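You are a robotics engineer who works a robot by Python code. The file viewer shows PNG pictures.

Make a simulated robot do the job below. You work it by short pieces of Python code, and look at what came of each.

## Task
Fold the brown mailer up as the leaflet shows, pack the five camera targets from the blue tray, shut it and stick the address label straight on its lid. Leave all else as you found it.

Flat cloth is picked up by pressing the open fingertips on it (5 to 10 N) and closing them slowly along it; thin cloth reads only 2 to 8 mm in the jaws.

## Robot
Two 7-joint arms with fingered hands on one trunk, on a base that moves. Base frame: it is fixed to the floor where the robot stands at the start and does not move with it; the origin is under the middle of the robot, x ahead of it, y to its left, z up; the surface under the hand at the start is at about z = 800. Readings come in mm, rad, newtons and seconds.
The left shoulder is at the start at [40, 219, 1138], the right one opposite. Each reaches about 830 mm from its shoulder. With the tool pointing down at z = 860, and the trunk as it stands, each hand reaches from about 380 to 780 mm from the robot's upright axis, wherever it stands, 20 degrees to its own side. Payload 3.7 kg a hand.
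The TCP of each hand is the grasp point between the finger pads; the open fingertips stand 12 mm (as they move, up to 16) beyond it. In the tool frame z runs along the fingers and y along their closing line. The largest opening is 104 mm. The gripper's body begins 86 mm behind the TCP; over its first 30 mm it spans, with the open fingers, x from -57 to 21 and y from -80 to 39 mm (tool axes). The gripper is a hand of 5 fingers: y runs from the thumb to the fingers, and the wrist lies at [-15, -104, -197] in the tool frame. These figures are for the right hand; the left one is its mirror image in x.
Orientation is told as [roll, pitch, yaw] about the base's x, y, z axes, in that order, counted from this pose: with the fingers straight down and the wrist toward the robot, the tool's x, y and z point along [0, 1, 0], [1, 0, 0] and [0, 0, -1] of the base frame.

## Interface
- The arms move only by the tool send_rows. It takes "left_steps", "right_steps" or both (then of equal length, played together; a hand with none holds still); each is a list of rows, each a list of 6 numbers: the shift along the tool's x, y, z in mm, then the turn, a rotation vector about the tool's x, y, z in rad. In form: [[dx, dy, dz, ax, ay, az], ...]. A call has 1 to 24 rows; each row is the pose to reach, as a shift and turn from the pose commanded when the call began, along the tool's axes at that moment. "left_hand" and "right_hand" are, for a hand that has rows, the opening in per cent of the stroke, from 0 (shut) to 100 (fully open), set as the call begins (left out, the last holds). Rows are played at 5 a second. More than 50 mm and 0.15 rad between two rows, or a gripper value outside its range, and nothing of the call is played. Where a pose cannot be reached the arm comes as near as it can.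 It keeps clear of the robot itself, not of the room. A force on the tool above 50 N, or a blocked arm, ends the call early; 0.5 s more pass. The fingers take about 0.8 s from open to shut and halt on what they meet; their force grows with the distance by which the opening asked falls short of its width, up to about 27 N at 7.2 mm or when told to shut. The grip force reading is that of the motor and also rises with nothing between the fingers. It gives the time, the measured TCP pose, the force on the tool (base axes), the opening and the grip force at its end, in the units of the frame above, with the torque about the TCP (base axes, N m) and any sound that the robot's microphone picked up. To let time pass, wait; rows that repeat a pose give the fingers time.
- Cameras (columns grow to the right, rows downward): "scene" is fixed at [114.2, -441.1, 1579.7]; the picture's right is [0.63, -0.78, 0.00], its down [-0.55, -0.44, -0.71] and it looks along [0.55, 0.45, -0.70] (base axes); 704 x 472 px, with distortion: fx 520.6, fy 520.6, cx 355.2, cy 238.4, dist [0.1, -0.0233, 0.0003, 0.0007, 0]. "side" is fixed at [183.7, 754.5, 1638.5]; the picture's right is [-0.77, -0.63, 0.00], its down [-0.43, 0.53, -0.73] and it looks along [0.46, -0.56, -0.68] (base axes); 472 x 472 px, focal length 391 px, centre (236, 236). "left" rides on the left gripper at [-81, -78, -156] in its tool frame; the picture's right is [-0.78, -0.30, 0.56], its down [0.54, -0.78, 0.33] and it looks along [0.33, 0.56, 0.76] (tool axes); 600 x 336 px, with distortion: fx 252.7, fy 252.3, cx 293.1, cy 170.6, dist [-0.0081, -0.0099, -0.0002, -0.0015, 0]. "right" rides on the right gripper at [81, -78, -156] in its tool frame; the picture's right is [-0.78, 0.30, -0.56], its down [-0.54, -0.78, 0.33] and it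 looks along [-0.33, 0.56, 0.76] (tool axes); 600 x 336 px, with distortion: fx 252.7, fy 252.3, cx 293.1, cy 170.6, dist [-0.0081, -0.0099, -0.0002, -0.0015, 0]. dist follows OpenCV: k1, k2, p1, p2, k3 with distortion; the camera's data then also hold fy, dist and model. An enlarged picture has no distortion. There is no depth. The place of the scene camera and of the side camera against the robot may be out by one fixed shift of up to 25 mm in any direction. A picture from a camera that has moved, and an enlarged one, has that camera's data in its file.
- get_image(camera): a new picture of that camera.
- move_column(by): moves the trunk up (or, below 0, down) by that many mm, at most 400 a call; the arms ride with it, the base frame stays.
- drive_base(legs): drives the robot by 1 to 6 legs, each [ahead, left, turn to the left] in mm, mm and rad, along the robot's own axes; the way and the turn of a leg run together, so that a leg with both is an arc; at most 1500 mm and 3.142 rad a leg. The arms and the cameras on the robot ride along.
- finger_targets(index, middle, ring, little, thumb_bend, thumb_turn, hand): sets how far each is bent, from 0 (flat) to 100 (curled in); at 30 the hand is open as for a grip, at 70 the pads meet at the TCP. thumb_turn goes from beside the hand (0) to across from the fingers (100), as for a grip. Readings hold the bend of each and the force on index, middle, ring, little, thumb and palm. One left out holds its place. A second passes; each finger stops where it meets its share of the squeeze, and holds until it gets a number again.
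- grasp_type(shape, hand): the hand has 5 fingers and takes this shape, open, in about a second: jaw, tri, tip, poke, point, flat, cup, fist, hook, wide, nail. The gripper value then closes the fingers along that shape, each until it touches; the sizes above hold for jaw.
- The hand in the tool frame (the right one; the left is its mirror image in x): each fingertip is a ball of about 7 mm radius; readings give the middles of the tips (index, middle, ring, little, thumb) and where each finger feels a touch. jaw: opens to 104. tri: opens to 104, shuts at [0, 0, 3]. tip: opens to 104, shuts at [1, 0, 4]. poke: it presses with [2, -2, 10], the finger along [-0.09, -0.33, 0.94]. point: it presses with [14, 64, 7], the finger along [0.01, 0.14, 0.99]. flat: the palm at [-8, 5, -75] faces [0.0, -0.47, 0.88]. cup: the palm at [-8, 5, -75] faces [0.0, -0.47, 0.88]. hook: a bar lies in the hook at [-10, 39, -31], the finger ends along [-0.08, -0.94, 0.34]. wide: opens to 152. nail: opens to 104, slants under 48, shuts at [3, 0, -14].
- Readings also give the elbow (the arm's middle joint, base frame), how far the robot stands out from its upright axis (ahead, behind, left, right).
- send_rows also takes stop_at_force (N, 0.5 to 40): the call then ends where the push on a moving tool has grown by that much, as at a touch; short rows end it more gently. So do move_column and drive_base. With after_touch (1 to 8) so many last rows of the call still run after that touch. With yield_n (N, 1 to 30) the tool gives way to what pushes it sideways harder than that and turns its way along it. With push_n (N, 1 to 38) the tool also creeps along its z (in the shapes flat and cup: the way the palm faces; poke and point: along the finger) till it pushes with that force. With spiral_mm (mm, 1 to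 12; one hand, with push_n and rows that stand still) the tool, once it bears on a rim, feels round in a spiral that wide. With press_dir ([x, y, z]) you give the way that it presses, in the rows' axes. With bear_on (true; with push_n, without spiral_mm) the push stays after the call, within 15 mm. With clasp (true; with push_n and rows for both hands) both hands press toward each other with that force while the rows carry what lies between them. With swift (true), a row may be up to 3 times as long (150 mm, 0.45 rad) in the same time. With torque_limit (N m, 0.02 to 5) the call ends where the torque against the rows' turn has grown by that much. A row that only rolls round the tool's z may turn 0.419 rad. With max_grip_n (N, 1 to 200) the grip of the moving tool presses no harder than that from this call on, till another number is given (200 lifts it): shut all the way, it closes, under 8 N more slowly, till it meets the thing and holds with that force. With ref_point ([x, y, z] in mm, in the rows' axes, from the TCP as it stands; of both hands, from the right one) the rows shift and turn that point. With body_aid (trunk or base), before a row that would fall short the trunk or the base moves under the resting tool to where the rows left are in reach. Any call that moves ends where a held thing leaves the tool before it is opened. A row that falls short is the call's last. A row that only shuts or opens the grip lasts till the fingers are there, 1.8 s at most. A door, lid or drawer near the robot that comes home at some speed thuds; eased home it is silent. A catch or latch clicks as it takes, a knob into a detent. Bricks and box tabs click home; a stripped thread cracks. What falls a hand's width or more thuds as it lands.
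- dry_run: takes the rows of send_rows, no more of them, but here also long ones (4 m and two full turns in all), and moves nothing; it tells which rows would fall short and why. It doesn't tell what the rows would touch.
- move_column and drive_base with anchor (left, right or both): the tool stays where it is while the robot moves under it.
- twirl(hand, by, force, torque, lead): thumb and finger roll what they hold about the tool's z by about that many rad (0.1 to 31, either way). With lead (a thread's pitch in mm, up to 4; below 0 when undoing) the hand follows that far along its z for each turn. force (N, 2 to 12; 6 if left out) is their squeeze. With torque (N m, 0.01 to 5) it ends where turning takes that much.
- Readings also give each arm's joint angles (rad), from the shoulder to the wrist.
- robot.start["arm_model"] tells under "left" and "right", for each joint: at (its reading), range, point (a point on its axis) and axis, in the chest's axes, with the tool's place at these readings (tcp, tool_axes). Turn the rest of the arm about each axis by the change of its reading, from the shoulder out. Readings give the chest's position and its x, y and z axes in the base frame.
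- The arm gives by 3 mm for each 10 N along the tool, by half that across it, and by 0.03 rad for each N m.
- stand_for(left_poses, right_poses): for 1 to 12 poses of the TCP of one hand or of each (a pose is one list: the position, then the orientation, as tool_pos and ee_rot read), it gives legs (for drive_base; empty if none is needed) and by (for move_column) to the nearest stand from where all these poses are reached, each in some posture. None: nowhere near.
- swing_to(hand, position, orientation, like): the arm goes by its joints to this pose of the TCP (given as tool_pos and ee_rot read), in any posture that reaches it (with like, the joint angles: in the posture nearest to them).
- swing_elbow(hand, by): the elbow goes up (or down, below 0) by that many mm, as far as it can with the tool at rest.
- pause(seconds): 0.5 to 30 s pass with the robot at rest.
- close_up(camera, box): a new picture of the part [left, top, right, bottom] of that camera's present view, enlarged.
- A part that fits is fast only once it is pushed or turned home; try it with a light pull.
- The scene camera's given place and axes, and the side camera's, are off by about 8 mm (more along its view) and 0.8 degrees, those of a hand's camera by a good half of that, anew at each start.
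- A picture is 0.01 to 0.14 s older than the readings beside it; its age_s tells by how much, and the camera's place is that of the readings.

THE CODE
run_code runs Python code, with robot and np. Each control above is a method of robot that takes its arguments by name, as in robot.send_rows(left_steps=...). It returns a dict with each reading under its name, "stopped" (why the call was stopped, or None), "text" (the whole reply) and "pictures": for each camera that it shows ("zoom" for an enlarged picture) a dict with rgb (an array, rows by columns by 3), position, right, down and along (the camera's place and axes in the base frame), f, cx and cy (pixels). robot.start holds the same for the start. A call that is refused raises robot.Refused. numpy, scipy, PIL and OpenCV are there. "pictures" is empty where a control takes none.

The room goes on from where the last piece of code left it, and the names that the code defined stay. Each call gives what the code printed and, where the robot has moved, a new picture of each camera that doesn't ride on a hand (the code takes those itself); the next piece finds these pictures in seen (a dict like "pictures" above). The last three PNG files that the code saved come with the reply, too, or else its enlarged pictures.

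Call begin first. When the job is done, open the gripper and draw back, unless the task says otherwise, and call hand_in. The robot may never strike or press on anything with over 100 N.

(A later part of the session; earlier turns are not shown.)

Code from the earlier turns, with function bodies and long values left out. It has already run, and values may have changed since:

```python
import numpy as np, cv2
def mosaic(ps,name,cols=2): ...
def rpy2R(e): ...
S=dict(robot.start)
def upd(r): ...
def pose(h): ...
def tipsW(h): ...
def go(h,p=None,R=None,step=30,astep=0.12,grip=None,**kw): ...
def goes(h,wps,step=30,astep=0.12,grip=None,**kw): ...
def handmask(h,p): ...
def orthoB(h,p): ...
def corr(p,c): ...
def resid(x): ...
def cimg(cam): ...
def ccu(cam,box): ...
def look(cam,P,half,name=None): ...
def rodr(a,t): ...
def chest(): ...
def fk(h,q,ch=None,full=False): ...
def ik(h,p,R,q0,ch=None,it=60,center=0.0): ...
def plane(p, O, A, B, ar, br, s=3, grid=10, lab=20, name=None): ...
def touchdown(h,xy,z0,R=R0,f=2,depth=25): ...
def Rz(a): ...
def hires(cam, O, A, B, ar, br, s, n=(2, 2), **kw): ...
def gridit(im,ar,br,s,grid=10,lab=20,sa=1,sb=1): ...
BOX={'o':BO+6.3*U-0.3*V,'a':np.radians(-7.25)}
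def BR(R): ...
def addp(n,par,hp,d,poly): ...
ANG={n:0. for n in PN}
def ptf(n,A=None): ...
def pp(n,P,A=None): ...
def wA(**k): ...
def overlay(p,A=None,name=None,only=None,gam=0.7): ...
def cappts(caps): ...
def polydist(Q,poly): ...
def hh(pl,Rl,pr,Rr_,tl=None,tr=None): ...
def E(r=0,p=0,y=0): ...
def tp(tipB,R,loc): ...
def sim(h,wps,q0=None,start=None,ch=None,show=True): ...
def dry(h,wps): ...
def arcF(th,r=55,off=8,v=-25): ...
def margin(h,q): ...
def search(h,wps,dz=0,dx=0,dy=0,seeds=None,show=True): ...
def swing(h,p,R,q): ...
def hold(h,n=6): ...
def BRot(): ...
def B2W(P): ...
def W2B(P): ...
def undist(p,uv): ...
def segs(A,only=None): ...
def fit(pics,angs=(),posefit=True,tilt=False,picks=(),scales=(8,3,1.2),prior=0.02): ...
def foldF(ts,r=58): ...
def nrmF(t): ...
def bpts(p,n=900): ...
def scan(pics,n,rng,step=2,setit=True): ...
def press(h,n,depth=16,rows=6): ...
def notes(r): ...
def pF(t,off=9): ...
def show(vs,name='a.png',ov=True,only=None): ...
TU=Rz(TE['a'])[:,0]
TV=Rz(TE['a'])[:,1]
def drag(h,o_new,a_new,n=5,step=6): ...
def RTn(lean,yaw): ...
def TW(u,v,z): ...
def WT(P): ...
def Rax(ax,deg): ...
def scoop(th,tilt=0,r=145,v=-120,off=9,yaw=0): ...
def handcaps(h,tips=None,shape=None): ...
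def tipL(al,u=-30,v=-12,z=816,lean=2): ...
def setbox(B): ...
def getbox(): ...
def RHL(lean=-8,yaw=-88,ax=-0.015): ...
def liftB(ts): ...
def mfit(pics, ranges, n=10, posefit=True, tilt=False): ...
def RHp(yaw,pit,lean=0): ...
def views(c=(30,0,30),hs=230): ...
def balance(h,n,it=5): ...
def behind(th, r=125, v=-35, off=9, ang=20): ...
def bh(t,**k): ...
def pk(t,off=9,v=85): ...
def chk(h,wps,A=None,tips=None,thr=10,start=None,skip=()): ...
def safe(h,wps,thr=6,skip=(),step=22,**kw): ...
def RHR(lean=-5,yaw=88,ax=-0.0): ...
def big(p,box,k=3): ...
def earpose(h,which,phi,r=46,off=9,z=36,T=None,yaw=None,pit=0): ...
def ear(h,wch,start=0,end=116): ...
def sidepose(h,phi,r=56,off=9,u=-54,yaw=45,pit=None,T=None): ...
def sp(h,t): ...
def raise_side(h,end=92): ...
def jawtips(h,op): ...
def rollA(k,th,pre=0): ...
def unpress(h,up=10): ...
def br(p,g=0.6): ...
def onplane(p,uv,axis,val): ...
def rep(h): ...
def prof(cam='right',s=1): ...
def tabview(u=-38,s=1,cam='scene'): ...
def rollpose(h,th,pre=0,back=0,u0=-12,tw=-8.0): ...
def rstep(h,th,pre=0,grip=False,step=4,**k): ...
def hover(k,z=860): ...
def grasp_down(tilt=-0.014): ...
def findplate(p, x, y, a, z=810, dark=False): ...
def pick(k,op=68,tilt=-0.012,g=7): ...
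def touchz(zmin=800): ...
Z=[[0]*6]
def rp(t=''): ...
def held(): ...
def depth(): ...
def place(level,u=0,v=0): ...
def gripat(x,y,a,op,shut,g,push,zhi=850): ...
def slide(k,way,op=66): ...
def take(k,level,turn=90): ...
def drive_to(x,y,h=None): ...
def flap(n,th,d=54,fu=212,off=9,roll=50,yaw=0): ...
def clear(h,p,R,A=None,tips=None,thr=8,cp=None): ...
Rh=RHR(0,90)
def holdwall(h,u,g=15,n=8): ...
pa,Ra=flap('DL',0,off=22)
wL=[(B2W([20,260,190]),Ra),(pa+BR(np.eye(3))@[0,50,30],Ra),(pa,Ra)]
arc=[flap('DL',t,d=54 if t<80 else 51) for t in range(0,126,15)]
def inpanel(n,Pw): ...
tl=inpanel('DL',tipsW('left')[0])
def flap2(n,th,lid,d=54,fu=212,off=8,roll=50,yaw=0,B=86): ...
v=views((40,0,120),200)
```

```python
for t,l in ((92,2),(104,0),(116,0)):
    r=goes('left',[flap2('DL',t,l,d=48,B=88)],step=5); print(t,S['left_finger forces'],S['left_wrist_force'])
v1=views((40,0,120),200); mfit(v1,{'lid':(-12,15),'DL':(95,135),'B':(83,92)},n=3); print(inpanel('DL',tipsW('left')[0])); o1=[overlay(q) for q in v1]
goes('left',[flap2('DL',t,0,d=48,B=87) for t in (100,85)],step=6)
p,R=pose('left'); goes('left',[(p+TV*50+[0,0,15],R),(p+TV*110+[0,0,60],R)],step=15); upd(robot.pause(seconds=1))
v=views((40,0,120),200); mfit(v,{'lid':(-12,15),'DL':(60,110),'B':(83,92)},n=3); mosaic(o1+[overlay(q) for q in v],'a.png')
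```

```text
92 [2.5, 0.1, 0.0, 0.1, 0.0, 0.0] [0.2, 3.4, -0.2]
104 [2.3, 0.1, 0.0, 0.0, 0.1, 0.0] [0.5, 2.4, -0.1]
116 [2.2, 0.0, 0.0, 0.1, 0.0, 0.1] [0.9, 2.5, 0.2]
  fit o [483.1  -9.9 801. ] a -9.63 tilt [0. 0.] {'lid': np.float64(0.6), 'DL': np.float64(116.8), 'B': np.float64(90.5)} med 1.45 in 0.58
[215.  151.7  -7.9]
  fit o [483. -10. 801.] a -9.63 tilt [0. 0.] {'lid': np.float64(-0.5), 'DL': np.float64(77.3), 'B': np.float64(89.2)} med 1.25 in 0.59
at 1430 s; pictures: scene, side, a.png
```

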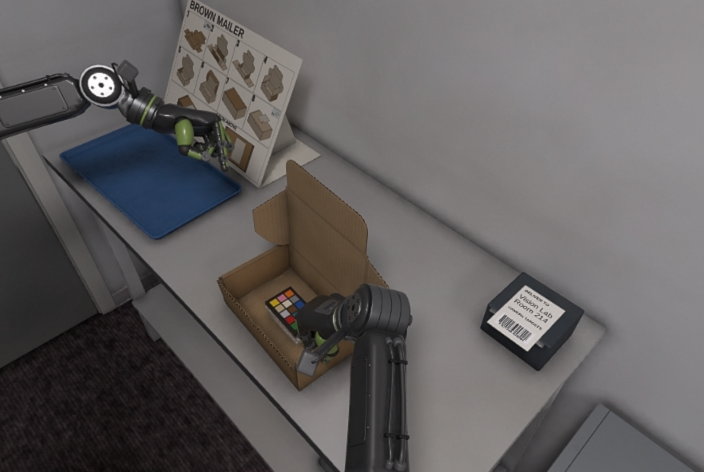

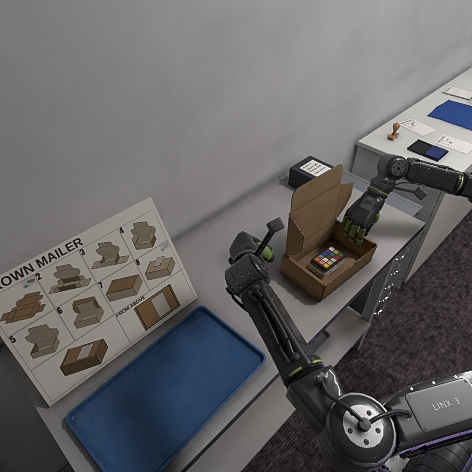

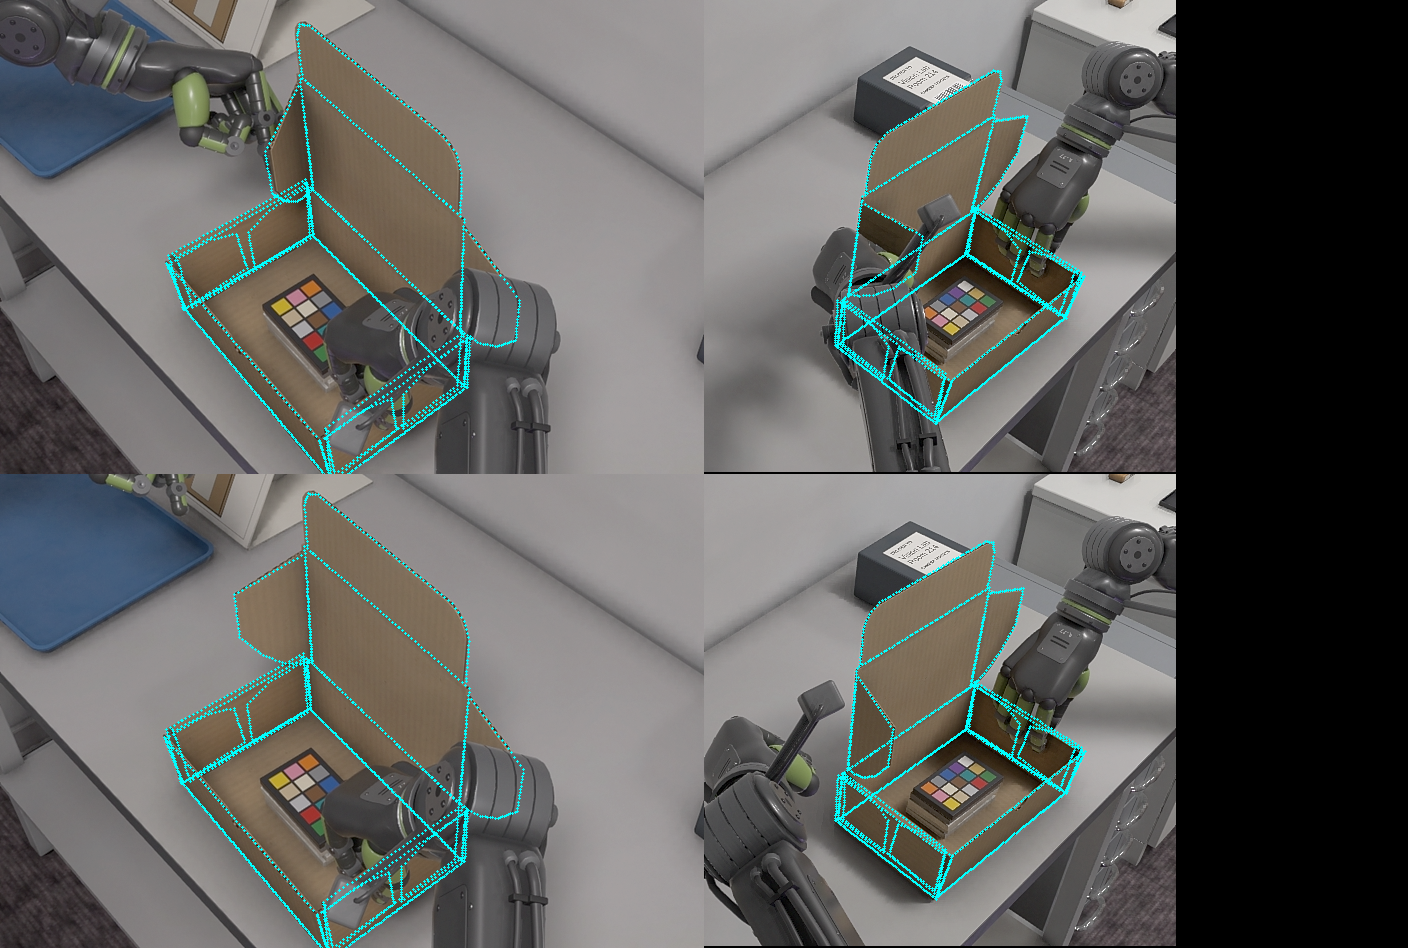

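```python
pa,Ra=flap2('DL',68,0,d=48,B=89)
safe('left',[(pa+TV*40+[0,0,15],Ra),(pa,Ra)],thr=3,step=15)
goes('left',[flap2('DL',t,0,d=48,B=89) for t in (80,95,110,118,125)],step=5); go('left',*flap2('DL',125,0,d=48,B=89)); print(S['left_finger forces'],S['left_wrist_force'])
v1=views((40,0,120),200); mfit(v1,{'lid':(-12,15),'DL':(105,140),'B':(83,92)},n=3)
goes('left',[flap2('DL',t,0,d=48,B=89) for t in (110,95,80)],step=6)
p,R=pose('left'); goes('left',[(p+TV*50+[0,0,15],R),(p+TV*110+[0,0,60],R)],step=15); upd(robot.pause(seconds=1))
v=views((40,0,120),200); mfit(v,{'lid':(-12,15),'DL':(60,110),'B':(83,92)},n=3); show(v)
```

```text
[1.5, 0.0, 0.0, 0.1, 0.0, 0.0] [-0.1, 0.9, 0.2]
  fit o [484.2 -10.  801. ] a -9.96 tilt [0. 0.] {'lid': np.float64(-0.4), 'DL': np.float64(129.3), 'B': np.float64(89.5)} med 1.56 in 0.56
  fit o [484.  -10.2 801. ] a -10.14 tilt [0. 0.] {'lid': np.float64(-0.6), 'DL': np.float64(87.7), 'B': np.float64(88.5)} med 1.34 in 0.58
at 1441 s; pictures: scene, side, a.png
```

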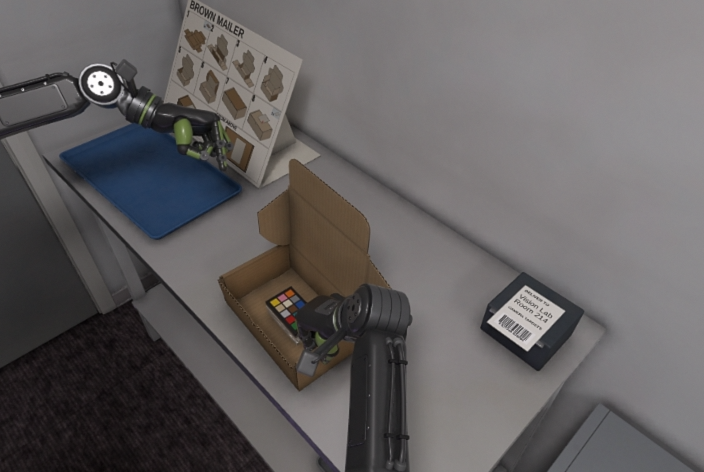

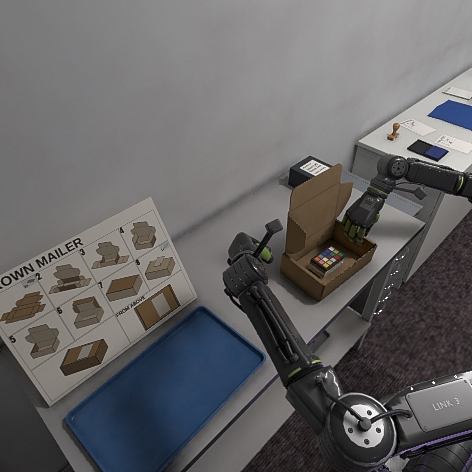

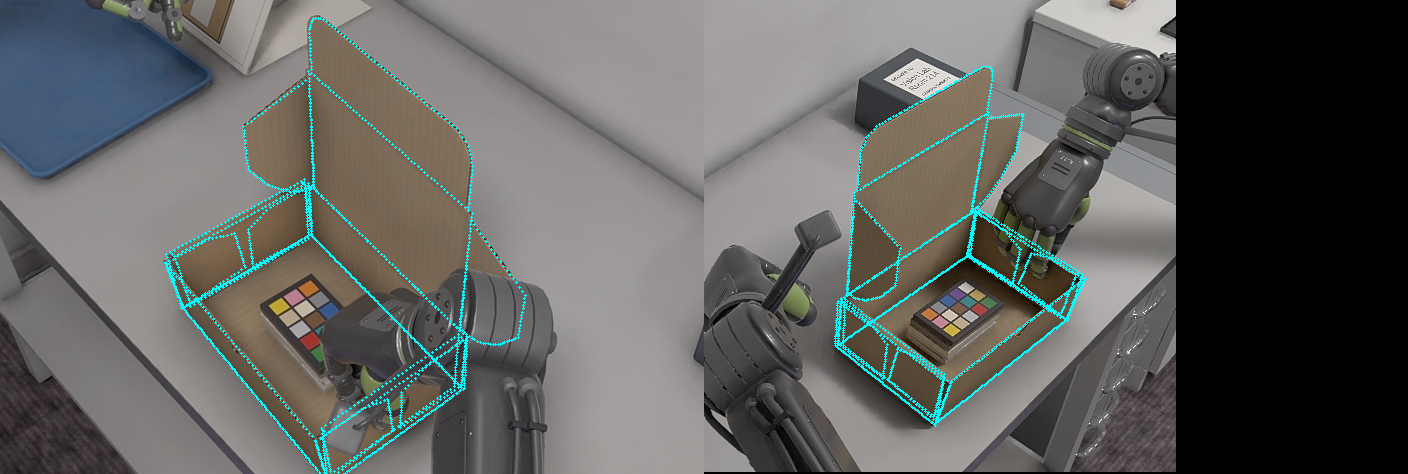

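```python
def letgo(h,op=34,up=75):
    p,R=pose(h); go(h,p+[0,0,2],R); upd(robot.send_rows(**{h+'_steps':Z*4,h+'_hand':op})); p,R=pose(h); go(h,p-R[:,2]*up,R,step=12)
letgo('right')
safe('right',[(B2W([-20,-260,190]),E(30,0,30))],step=25,astep=0.13)
upd(robot.grasp_type(shape='poke',hand='right'))
safe('left',[(B2W([-50,200,190]),RHL(-18,-60,0))],step=25,astep=0.13)
upd(robot.grasp_type(shape='jaw',hand='left')); upd(robot.send_rows(left_steps=Z*4,left_hand=32))
v=views((40,0,120),200); fit(v,['B','lid','DL','DR','F'])
for lean in (-10,-18,-25):
    R=RHL(lean,-90,0); print(lean,clear('left',B2W([-48,111,58]),R,wA(lid=18,B=92),thr=14))
show(v)
```

```text
fit o [484.1  -9.6 801. ] a -10.07 tilt [0. 0.] {'B': np.float64(89.5), 'lid': np.float64(-1.7), 'DL': np.float64(87.6), 'DR': np.float64(1.8), 'F': np.float64(85.8)} med 1.21 in 0.65
-10 {'F:i1': 12, 'F:i2': 10, 'F:i3': 12, 'SL:t3': 9, 'DL:l1': 8, 'DL:palm': -16}
-18 {'F:i1': 8, 'F:i2': 7, 'F:i3': 11, 'SL:t3': 9, 'DL:l1': 9, 'DL:palm': -4}
-25 {'F:i1': 4, 'F:i2': 4, 'F:i3': 11, 'SL:t3': 9, 'DL:palm': 7}
at 1457 s; pictures: scene, side, a.png
```

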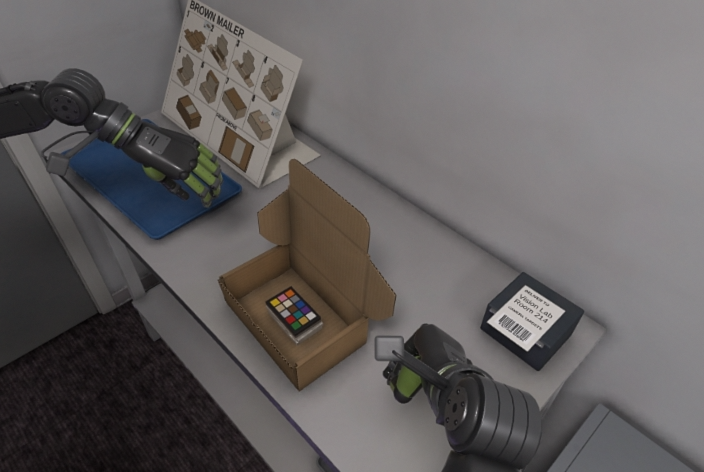

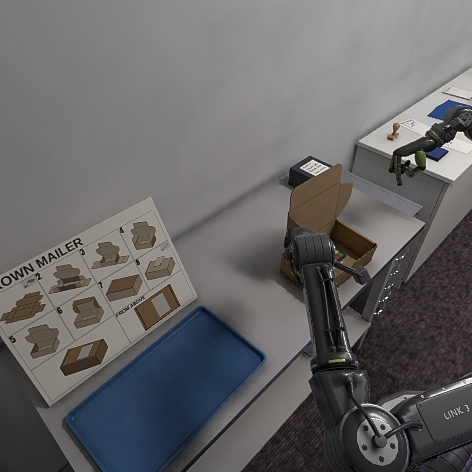

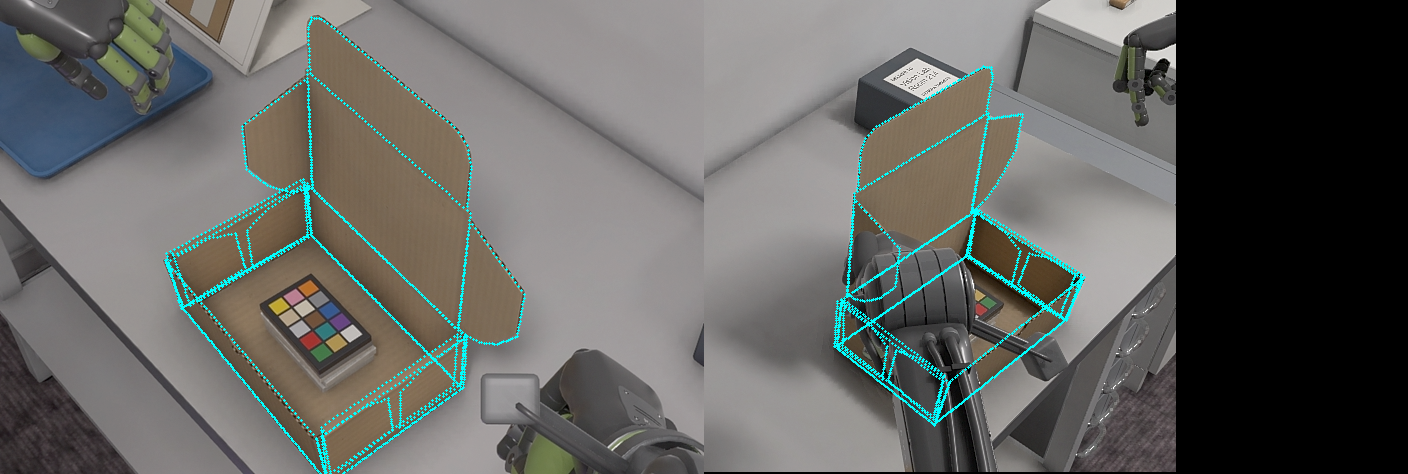

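```python
def holdwall(h,u,lean,g=15,n=8,z=58,dy=2.5):
    sg=1 if h=='left' else -1; R=BR(Rax([0,1,0],lean)@rpy2R(np.radians([0,0,-sg*(90-dy)])))
    pe=B2W([u,sg*111,z])
    safe(h,[(pe+[0,0,60]-10*BR(np.eye(3))[:,0],R),(pe+[0,0,40],R)],step=20); go(h,pe+[0,0,38],R)
    r=go(h,pe,R,step=5,stop_at_force=3); assert not r['stopped']
    upd(robot.send_rows(**{h+'_steps':Z*6,h+'_hand':0},max_grip_n=g)); rep(h)
    r=upd(robot.send_rows(**{h+'_steps':Z*5},push_n=n,press_dir=[float(x) for x in pose(h)[1].T@[0,0,-1]])); rep(h); print(W2B(pose(h)[0]).round(1))
holdwall('left',-45,-24,z=55)
v=views((40,0,120),200); fit(v,['B','lid','DL','DR'])
pa,Ra=flap2('DR',0,ANG['lid'],off=20,B=ANG['B'],fu=208)
wR=[(B2W([60,-270,190]),Ra),(pa+BR(np.eye(3))@[0,-50,30],Ra),(pa,Ra)]
arc=[flap2('DR',t,l,d=52,B=89,fu=208) for t,l in ((15,8),(35,15),(65,8),(92,2),(125,0))]
print(dry('right',wR+arc))
safe('right',wR,step=25); print(inpanel('DR',tipsW('right')[0]))
v=views((40,0,120),200); show(v)
```

```text
w 3.2 ff [6.8, 5.2, 1.5, 0.0, 13.8] F [-0.8, -0.9, 0.5] tips [[-34.6, 104.1, 54.7], [-45.7, 123.1, 50.8]] bend [70.0, 69.0, 69.0, 71.0, 66.0]
w 3.1 ff [7.3, 5.8, 1.6, 0.4, 15.7] F [-1.7, 2.1, 7.7] tips [[-34.6, 103.9, 54.0], [-45.6, 122.9, 50.0]] bend [70.0, 70.0, 69.0, 71.0, 66.0]
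[-46.4 110.5  52.9]
  fit o [484.   -8.1 801. ] a -10.35 tilt [0. 0.] {'B': np.float64(88.6), 'lid': np.float64(-0.5), 'DL': np.float64(88.3), 'DR': np.float64(1.8)} med 1.09 in 0.68
every row is in reach
[ 208.6 -157.8  -22.3]
at 1469 s; pictures: scene, side, a.png
```

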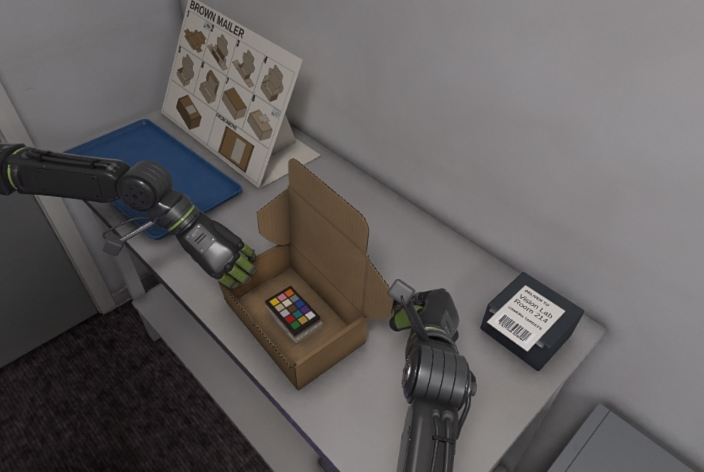

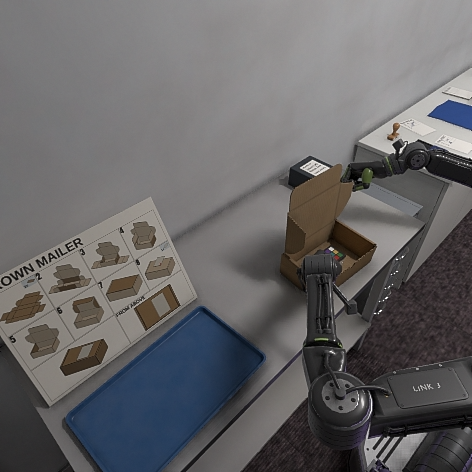

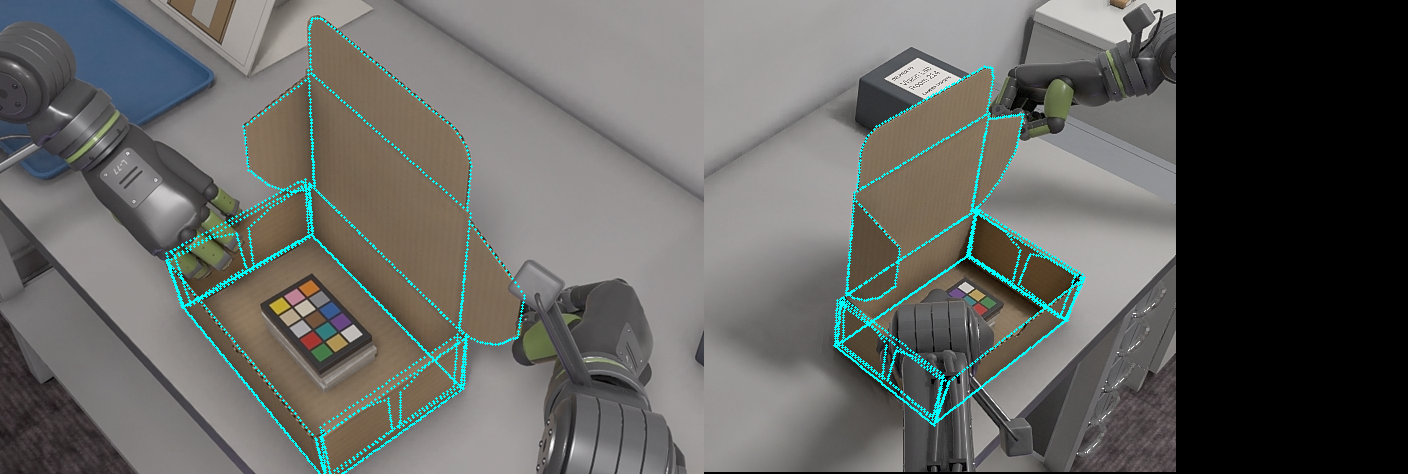

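```python
for t,l in ((0,0),(10,6),(20,12),(35,15),(50,12),(65,8),(80,4)):
    r=goes('right',[flap2('DR',t,l,d=54,B=90,fu=208)],step=5); print(t,S['right_finger forces'][0],S['right_wrist_force'],S['left_wrist_force'])
v=views((40,0,120),200); mfit(v,{'lid':(-5,35),'DR':(30,100),'B':(85,93)},n=3); show(v); print(inpanel('DR',tipsW('right')[0]))
```

```text
0 0.2 [-0.4, 0.1, 0.4] [-2.6, 1.2, 7.7]
10 0.4 [0.2, 0.8, 0.6] [-0.8, 1.3, 8.5]
20 2.0 [1.4, -1.2, -0.3] [-1.8, 0.8, 8.5]
35 2.2 [0.9, -2.7, 1.6] [-1.0, 0.3, 8.2]
50 2.9 [1.5, -2.3, 1.5] [-1.7, 1.4, 8.3]
65 2.7 [1.1, -2.3, -1.0] [-1.0, 1.1, 8.8]
80 2.8 [0.1, -2.9, -0.7] [-1.0, 3.0, 9.3]
  fit o [481.   -5.9 801. ] a -12.52 tilt [0. 0.] {'lid': np.float64(1.6), 'DR': np.float64(91.7), 'B': np.float64(91.8)} med 2.32 in 0.46
[ 208.  -139.3  -17.2]
at 1478 s; pictures: scene, side, a.png
```

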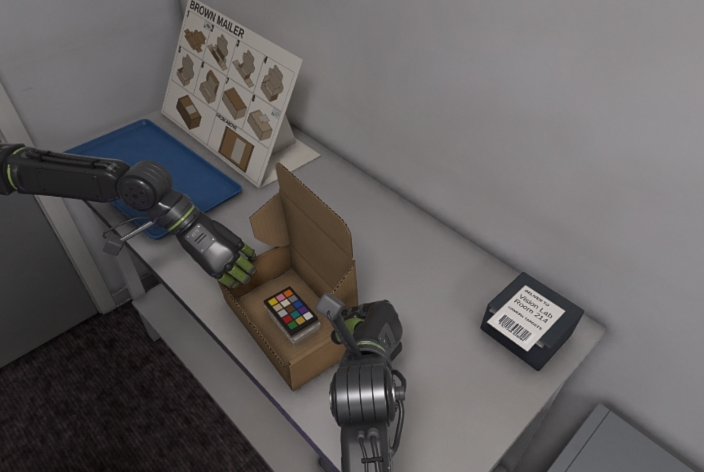

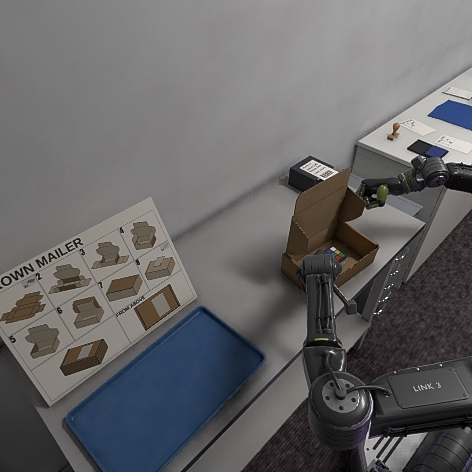

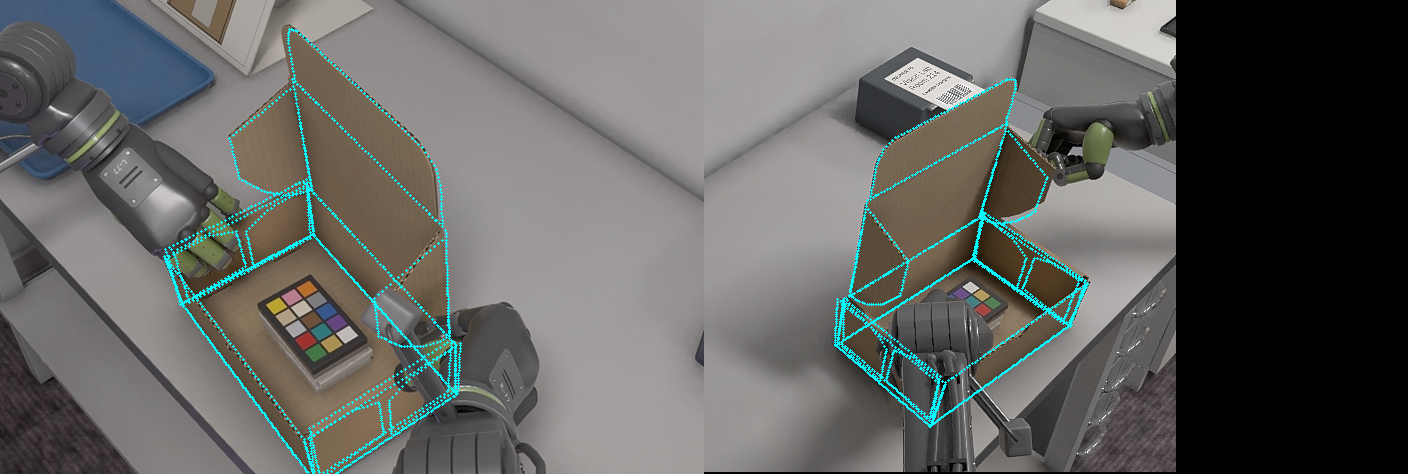

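```python
ANG['DR']=78; fit(v,['lid','DR','B'],tilt=True,scales=(3,1.2)); print(inpanel('DR',tipsW('right')[0])); o0=[overlay(q) for q in v]
BOX['t']=np.zeros(2); BOX['o'][2]=801
for t,l in ((92,1),(104,0),(112,0),(120,0)):
    r=goes('right',[flap2('DR',t,l,d=47,B=90,fu=210)],step=5); print(t,S['right_finger forces'],S['right_wrist_force'])
v1=views((40,0,120),200); mfit(v1,{'lid':(-12,15),'DR':(95,135),'B':(85,92)},n=3); print(inpanel('DR',tipsW('right')[0])); o1=[overlay(q) for q in v1]
goes('right',[flap2('DR',t,0,d=48,B=89,fu=210) for t in (105,90,75)],step=6)
p,R=pose('right'); goes('right',[(p-TV*50+[0,0,15],R),(p-TV*130+[0,0,40]+TU*40,R)],step=15); upd(robot.pause(seconds=1))
v=views((40,0,120),200); mfit(v,{'lid':(-12,15),'DR':(60,110),'B':(83,92)},n=3); mosaic(o1+[overlay(q) for q in v],'a.png')
```

```text
fit o [480.3  -9.6 803.1] a -12.58 tilt [-1.7 -1.2] {'lid': np.float64(3.7), 'DR': np.float64(82.2), 'B': np.float64(89.7)} med 1.62 in 0.56
[ 201.6 -142.1  -11.3]
92 [1.8, 0.1, 0.1, 0.0, 0.0, 0.0] [0.8, -2.0, -0.2]
104 [1.5, 0.0, 0.0, 0.1, 0.0, 0.0] [-0.8, -1.4, 0.3]
112 [1.8, 0.1, 0.0, 0.1, 0.0, 0.0] [-1.4, -2.3, 1.3]
120 [1.3, 0.1, 0.0, 0.0, 0.0, 0.0] [-0.5, -1.3, -0.8]
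  fit o [486.9  -6.2 801. ] a -9.03 tilt [0. 0.] {'lid': np.float64(0.4), 'DR': np.float64(115.5), 'B': np.float64(90.6)} med 1.54 in 0.58
[ 210.6 -157.9  -13.4]
  fit o [487.   -6.8 801. ] a -9.07 tilt [0. 0.] {'lid': np.float64(0.3), 'DR': np.float64(77.8), 'B': np.float64(89.9)} med 1.28 in 0.63
at 1488 s; pictures: scene, side, a.png
```

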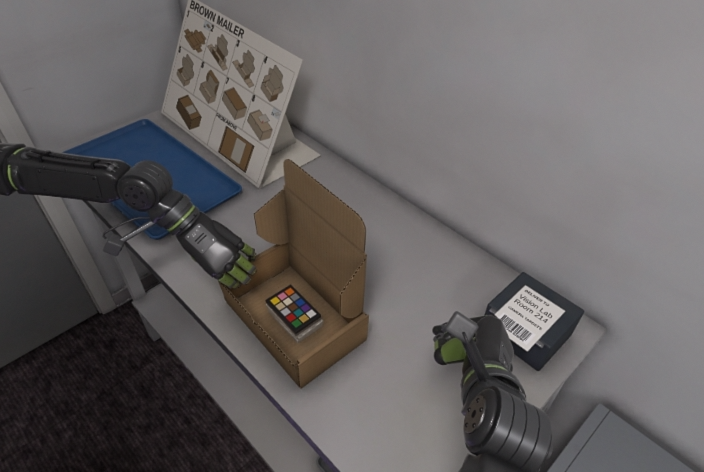

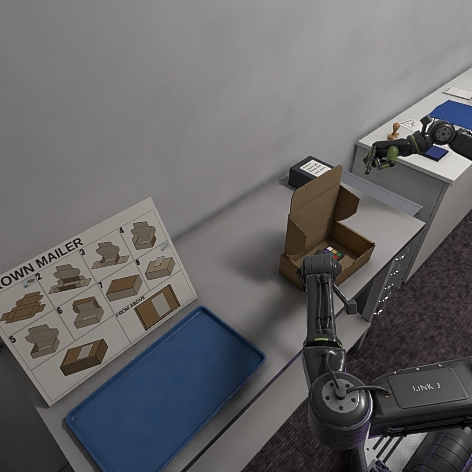

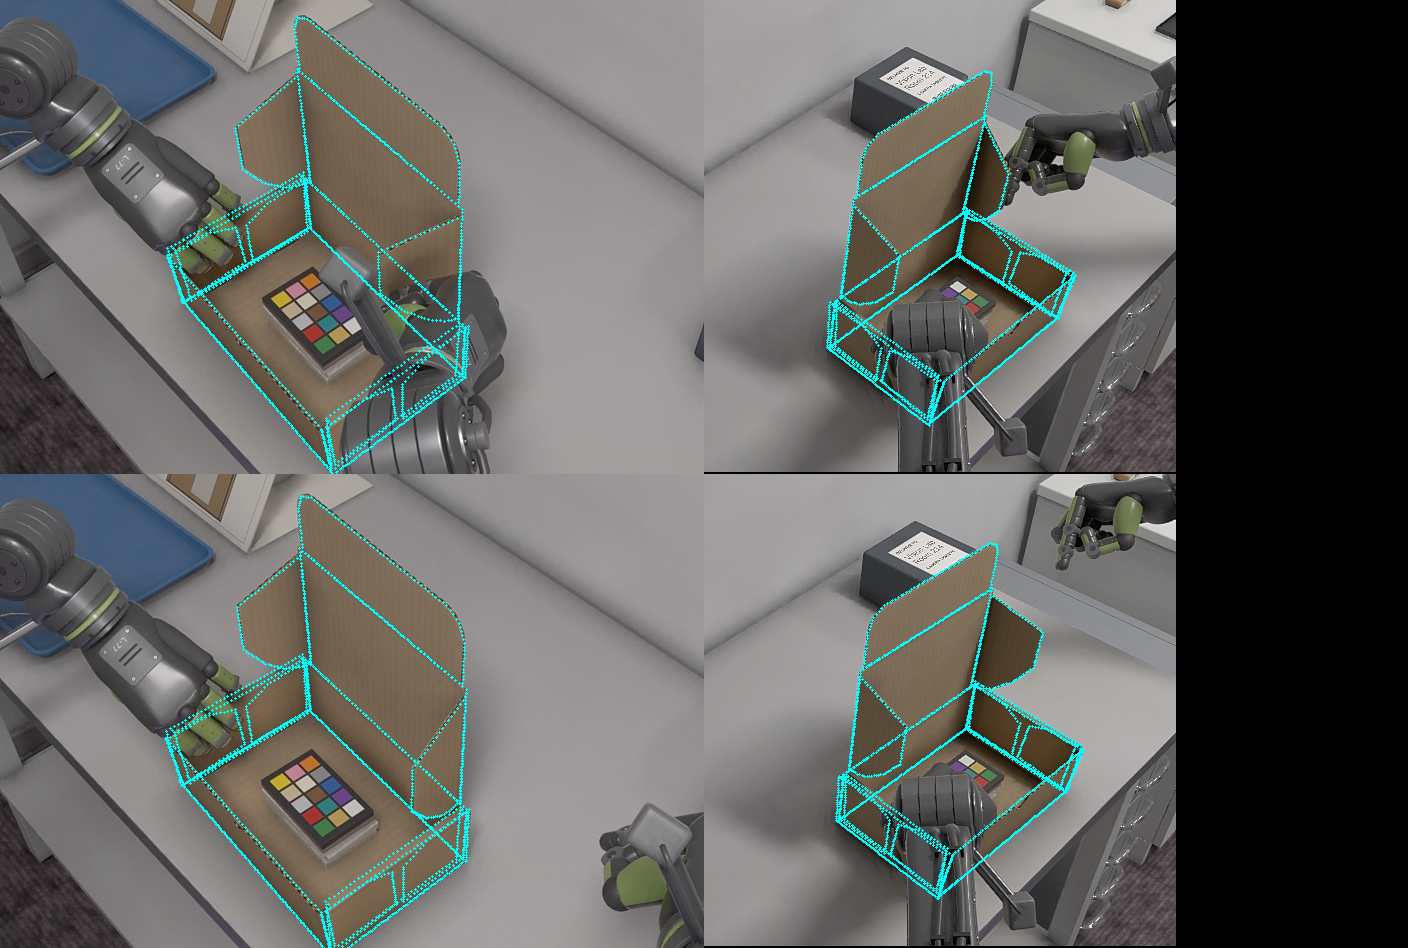

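```python
pa,Ra=flap2('DR',66,0,d=47,B=90,fu=210)
safe('right',[(pa-TV*45+[0,0,15],Ra),(pa,Ra)],thr=3,step=15)
goes('right',[flap2('DR',t,0,d=45,B=90,fu=210) for t in (80,95,110,118,123)],step=5); go('right',*flap2('DR',123,0,d=45,B=90,fu=210)); print(S['right_finger forces'],S['right_wrist_force'])
v1=views((40,0,120),200); mfit(v1,{'lid':(-12,15),'DR':(105,140),'B':(85,92)},n=3)
goes('right',[flap2('DR',t,0,d=47,B=90,fu=210) for t in (110,95,78)],step=6)
p,R=pose('right'); goes('right',[(p-TV*50+[0,0,15],R),(p-TV*130+[0,0,60]+TU*20,R)],step=15); upd(robot.pause(seconds=1))
v=views((40,0,120),200); mfit(v,{'lid':(-12,15),'DR':(60,110),'B':(83,92),'DL':(75,100),'F':(80,92)},n=3); show(v)
```

```text
[1.5, 0.0, 0.0, 0.1, 0.0, 0.0] [-0.5, -2.5, -0.4]
  fit o [490.9  -5.8 801. ] a -7.29 tilt [0. 0.] {'lid': np.float64(0.2), 'DR': np.float64(119.1), 'B': np.float64(90.5)} med 1.61 in 0.56
  fit o [491.2  -5.7 801. ] a -7.15 tilt [0. 0.] {'lid': np.float64(0.1), 'DR': np.float64(86.5), 'B': np.float64(89.7), 'DL': np.float64(88.2), 'F': np.float64(85.2)} med 1.28 in 0.61
at 1500 s; pictures: scene, side, a.png
```

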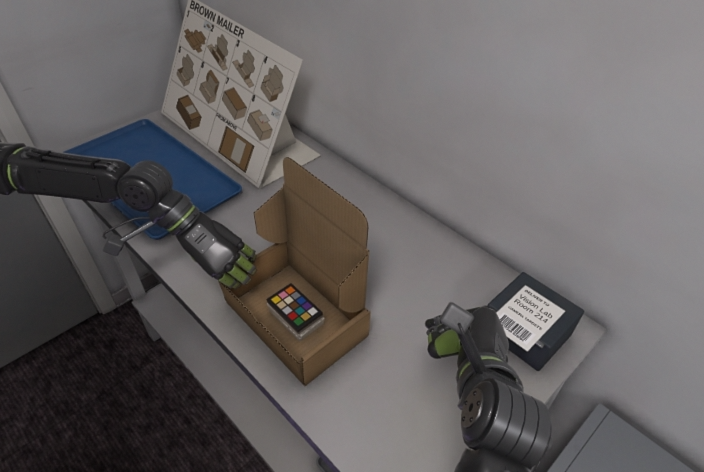

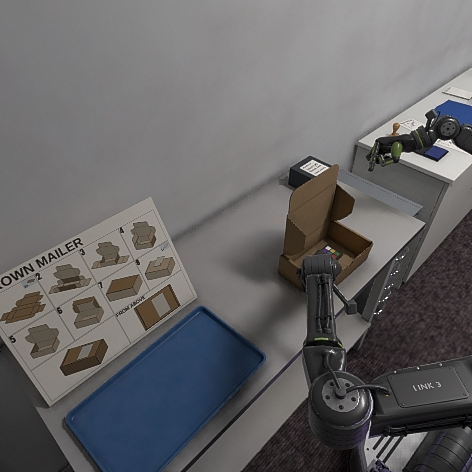

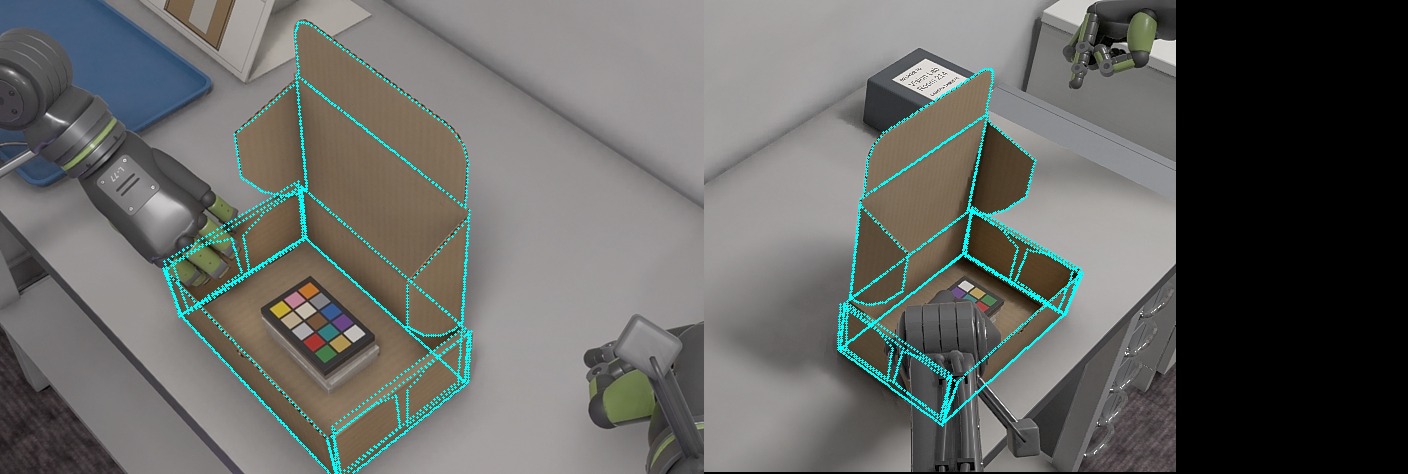

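```python
p,R=pose('right')
safe('right',[(B2W([20,-250,290]),E(15,0,0))],step=25,astep=0.13)
upd(robot.grasp_type(shape='jaw',hand='right')); upd(robot.send_rows(right_steps=Z*4,right_hand=36))
def tuckpose(th,lead=0,lid=0,v=-50,lev=38,B=None):
    A=wA(tuck=th,lid=lid,B=ANG['B'] if B is None else B); P=pp('tuck',[284.7+lev,v,0],A); R=E(0,-(th+lid+A['B']-90+lead),0)
    return P-R@np.array([0,0,3.5]),R
pa,Ra=tuckpose(0)
wR=[(B2W([70,-50,320]),Ra),(pa,Ra)]
print(chk('right',wR,thr=8))
arc=[tuckpose(t,min(t,10)) for t in range(0,81,10)]
print(dry('right',wR+arc))
tc=np.array([[6,8,4],[-11,8,4],[-27,9,0],[-42,10,-12],[0,-9,3.]])
for t,(p,R) in zip(range(0,81,10),arc): print(t,W2B(p).round(),{k:x for k,x in clear('right',p,R,wA(tuck=t),tips=tc,thr=15).items() if not k.startswith('tuck')},hh(*pose('left'),p,R,None,tc))
sim('right',wR+arc[::2])
```

```text
{'hands': 176}
every row is in reach
0 [ 73. -50. 254.] {} (184, 'palm', 't2')
10 [ 65. -50. 254.] {} (166, 'wrist', 'cam')
20 [ 58. -50. 252.] {} (146, 'wrist', 'cam')
30 [ 52. -50. 249.] {} (126, 'wrist', 'cam')
40 [ 46. -50. 244.] {} (109, 'wrist', 'cam')
50 [ 41. -50. 239.] {} (95, 'wrist', 'cam')
60 [ 37. -50. 233.] {} (78, 'palm', 'cam')
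70 [ 34. -50. 227.] {} (52, 'palm', 'cam')
80 [ 32. -50. 220.] {} (33, 'palm', 'cam')
    [ 1.95  0.1  -1.41  0.97  1.28 -1.53  0.86] 0.0 0.0 elbow [ 250. -251. 1209.]
    [ 1.86  0.16 -1.48  1.13  1.24 -1.45  0.97] 0.0 0.0 elbow [ 257. -272. 1179.]
    [ 1.86  0.16 -1.49  1.13  1.25 -1.45  0.97] 0.0 0.0 elbow [ 256. -272. 1180.]
    [ 1.84  0.34 -1.63  1.72  0.67 -1.39  1.5 ] 0.0 0.0 elbow [ 242. -325. 1168.]
    [ 1.7   0.36 -1.7   1.92  0.14 -1.54  1.69] 0.0 0.0 elbow [ 248. -333. 1126.]
    [ 1.44  0.36 -1.71  1.92 -0.46 -1.62  1.69] 0.0 0.0 elbow [ 248. -333. 1047.]
    [ 1.14  0.34 -1.62  1.74 -1.09 -1.53  1.75] 0.0 0.0 elbow [ 225. -324.  959.]
at 1504 s; pictures: scene, side
```

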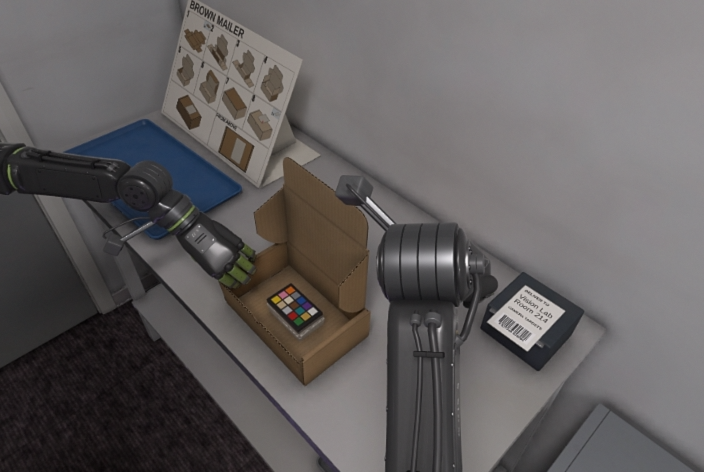

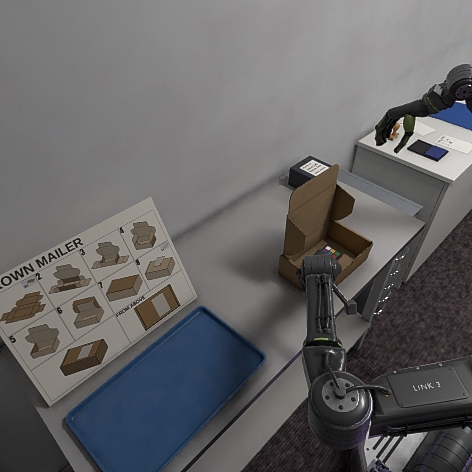

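```python
safe('right',wR[:1],step=25); go('right',*wR[0]); r=go('right',*wR[1],step=6,stop_at_force=3); assert not r['stopped']
go('right',*wR[1]); upd(robot.send_rows(right_steps=Z*6,right_hand=0,max_grip_n=22)); rep('right')
for t in (10,20,30,40):
    r=goes('right',[tuckpose(t,min(t,10))],step=4,astep=0.06); print(t,S['right_grip_width'],S['right_wrist_force'],S['right_wrist_torque'],S['left_wrist_force'])
    if r['stopped']: break
v=views((40,0,140),200); ANG['tuck']=35; mfit(v,{'lid':(-15,20),'tuck':(10,60),'B':(84,92)},n=3); show(v)
```

```text
w 0.0 ff [9.1, 4.3, 3.5, 3.3, 20.7] F [-1.1, -0.5, -0.4] tips [[79.5, -59.5, 250.6], [66.5, -49.7, 250.4]] bend [71.0, 70.0, 70.0, 71.0, 71.0]
10 0.0 [-1.5, -0.3, 0.1] [-0.16, 0.19, 0.36] [0.4, 0.3, 6.6]
20 0.0 [-1.8, -1.8, 1.2] [-0.11, 0.29, 0.47] [-0.6, 0.7, 6.4]
30 0.0 [-2.6, -4.4, 3.2] [-0.18, 0.28, 0.49] [0.4, 1.0, 6.8]
40 0.0 [-1.9, -3.7, 5.1] [-0.28, 0.23, 0.37] [1.4, 0.8, 5.6]
  fit o [490.3  -6.4 801. ] a -7.4 tilt [0. 0.] {'lid': np.float64(1.4), 'tuck': np.float64(39.8), 'B': np.float64(89.3)} med 2.02 in 0.5
at 1520 s; pictures: scene, side, a.png
```

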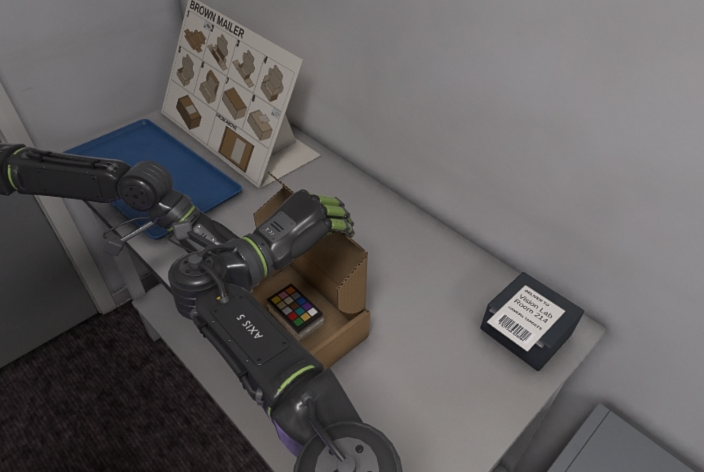

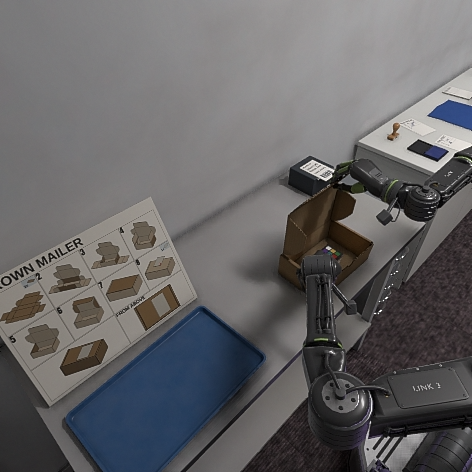

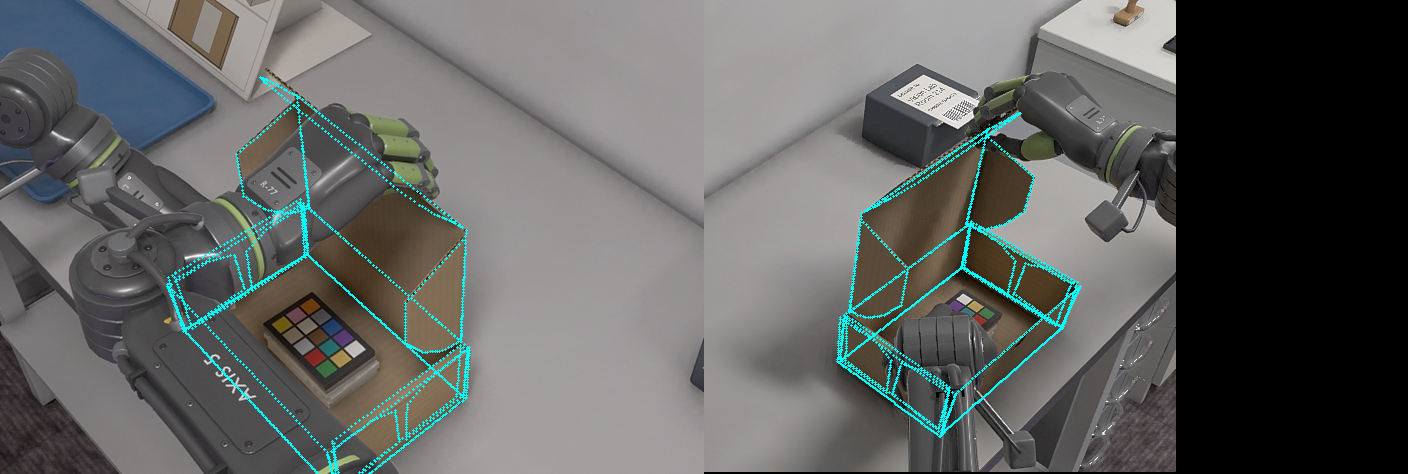

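```python
for t,ld in ((50,9),(60,8),(70,6),(80,4),(90,2)):
    pa,Ra=tuckpose(t,ld,lid=1.0,v=-51)
    assert hh(*pose('left'),pa,Ra)[0]>20
    r=goes('right',[(pa,Ra)],step=4,astep=0.06); print(t,S['right_grip_width'],S['right_wrist_force'],S['right_wrist_torque'],S['left_wrist_force'],S['right_elbow'])
    if r['stopped'] or np.linalg.norm(S['right_wrist_force'])>12: break
v=views((40,0,140),200); ANG['tuck']=85; mfit(v,{'lid':(-15,20),'tuck':(60,105),'B':(84,92)},n=3); show(v)
```

```text
50 0.0 [-1.6, 0.7, 6.2] [-0.32, 0.16, 0.25] [0.6, -0.6, 5.8] [249.0, -334.9, 1088.5]
60 0.0 [-1.1, 1.7, 3.7] [-0.32, 0.19, 0.22] [1.3, -0.2, 5.8] [251.2, -330.1, 1075.7]
70 0.0 [0.2, 3.2, 3.6] [-0.33, 0.16, 0.14] [0.4, -1.0, 6.4] [256.7, -323.6, 1068.0]
80 0.0 [-0.7, 3.0, 2.4] [-0.37, 0.12, 0.05] [1.7, 0.1, 6.0] [257.6, -317.4, 1046.7]
90 0.0 [-0.8, 5.1, 3.2] [-0.32, 0.12, 0.02] [0.3, -1.6, 6.4] [248.9, -308.7, 1016.9]
  fit o [490.4  -7.  801. ] a -7.43 tilt [0. 0.] {'lid': np.float64(2.7), 'tuck': np.float64(91.6), 'B': np.float64(88.3)} med 1.45 in 0.57
at 1525 s; pictures: scene, side, a.png
```

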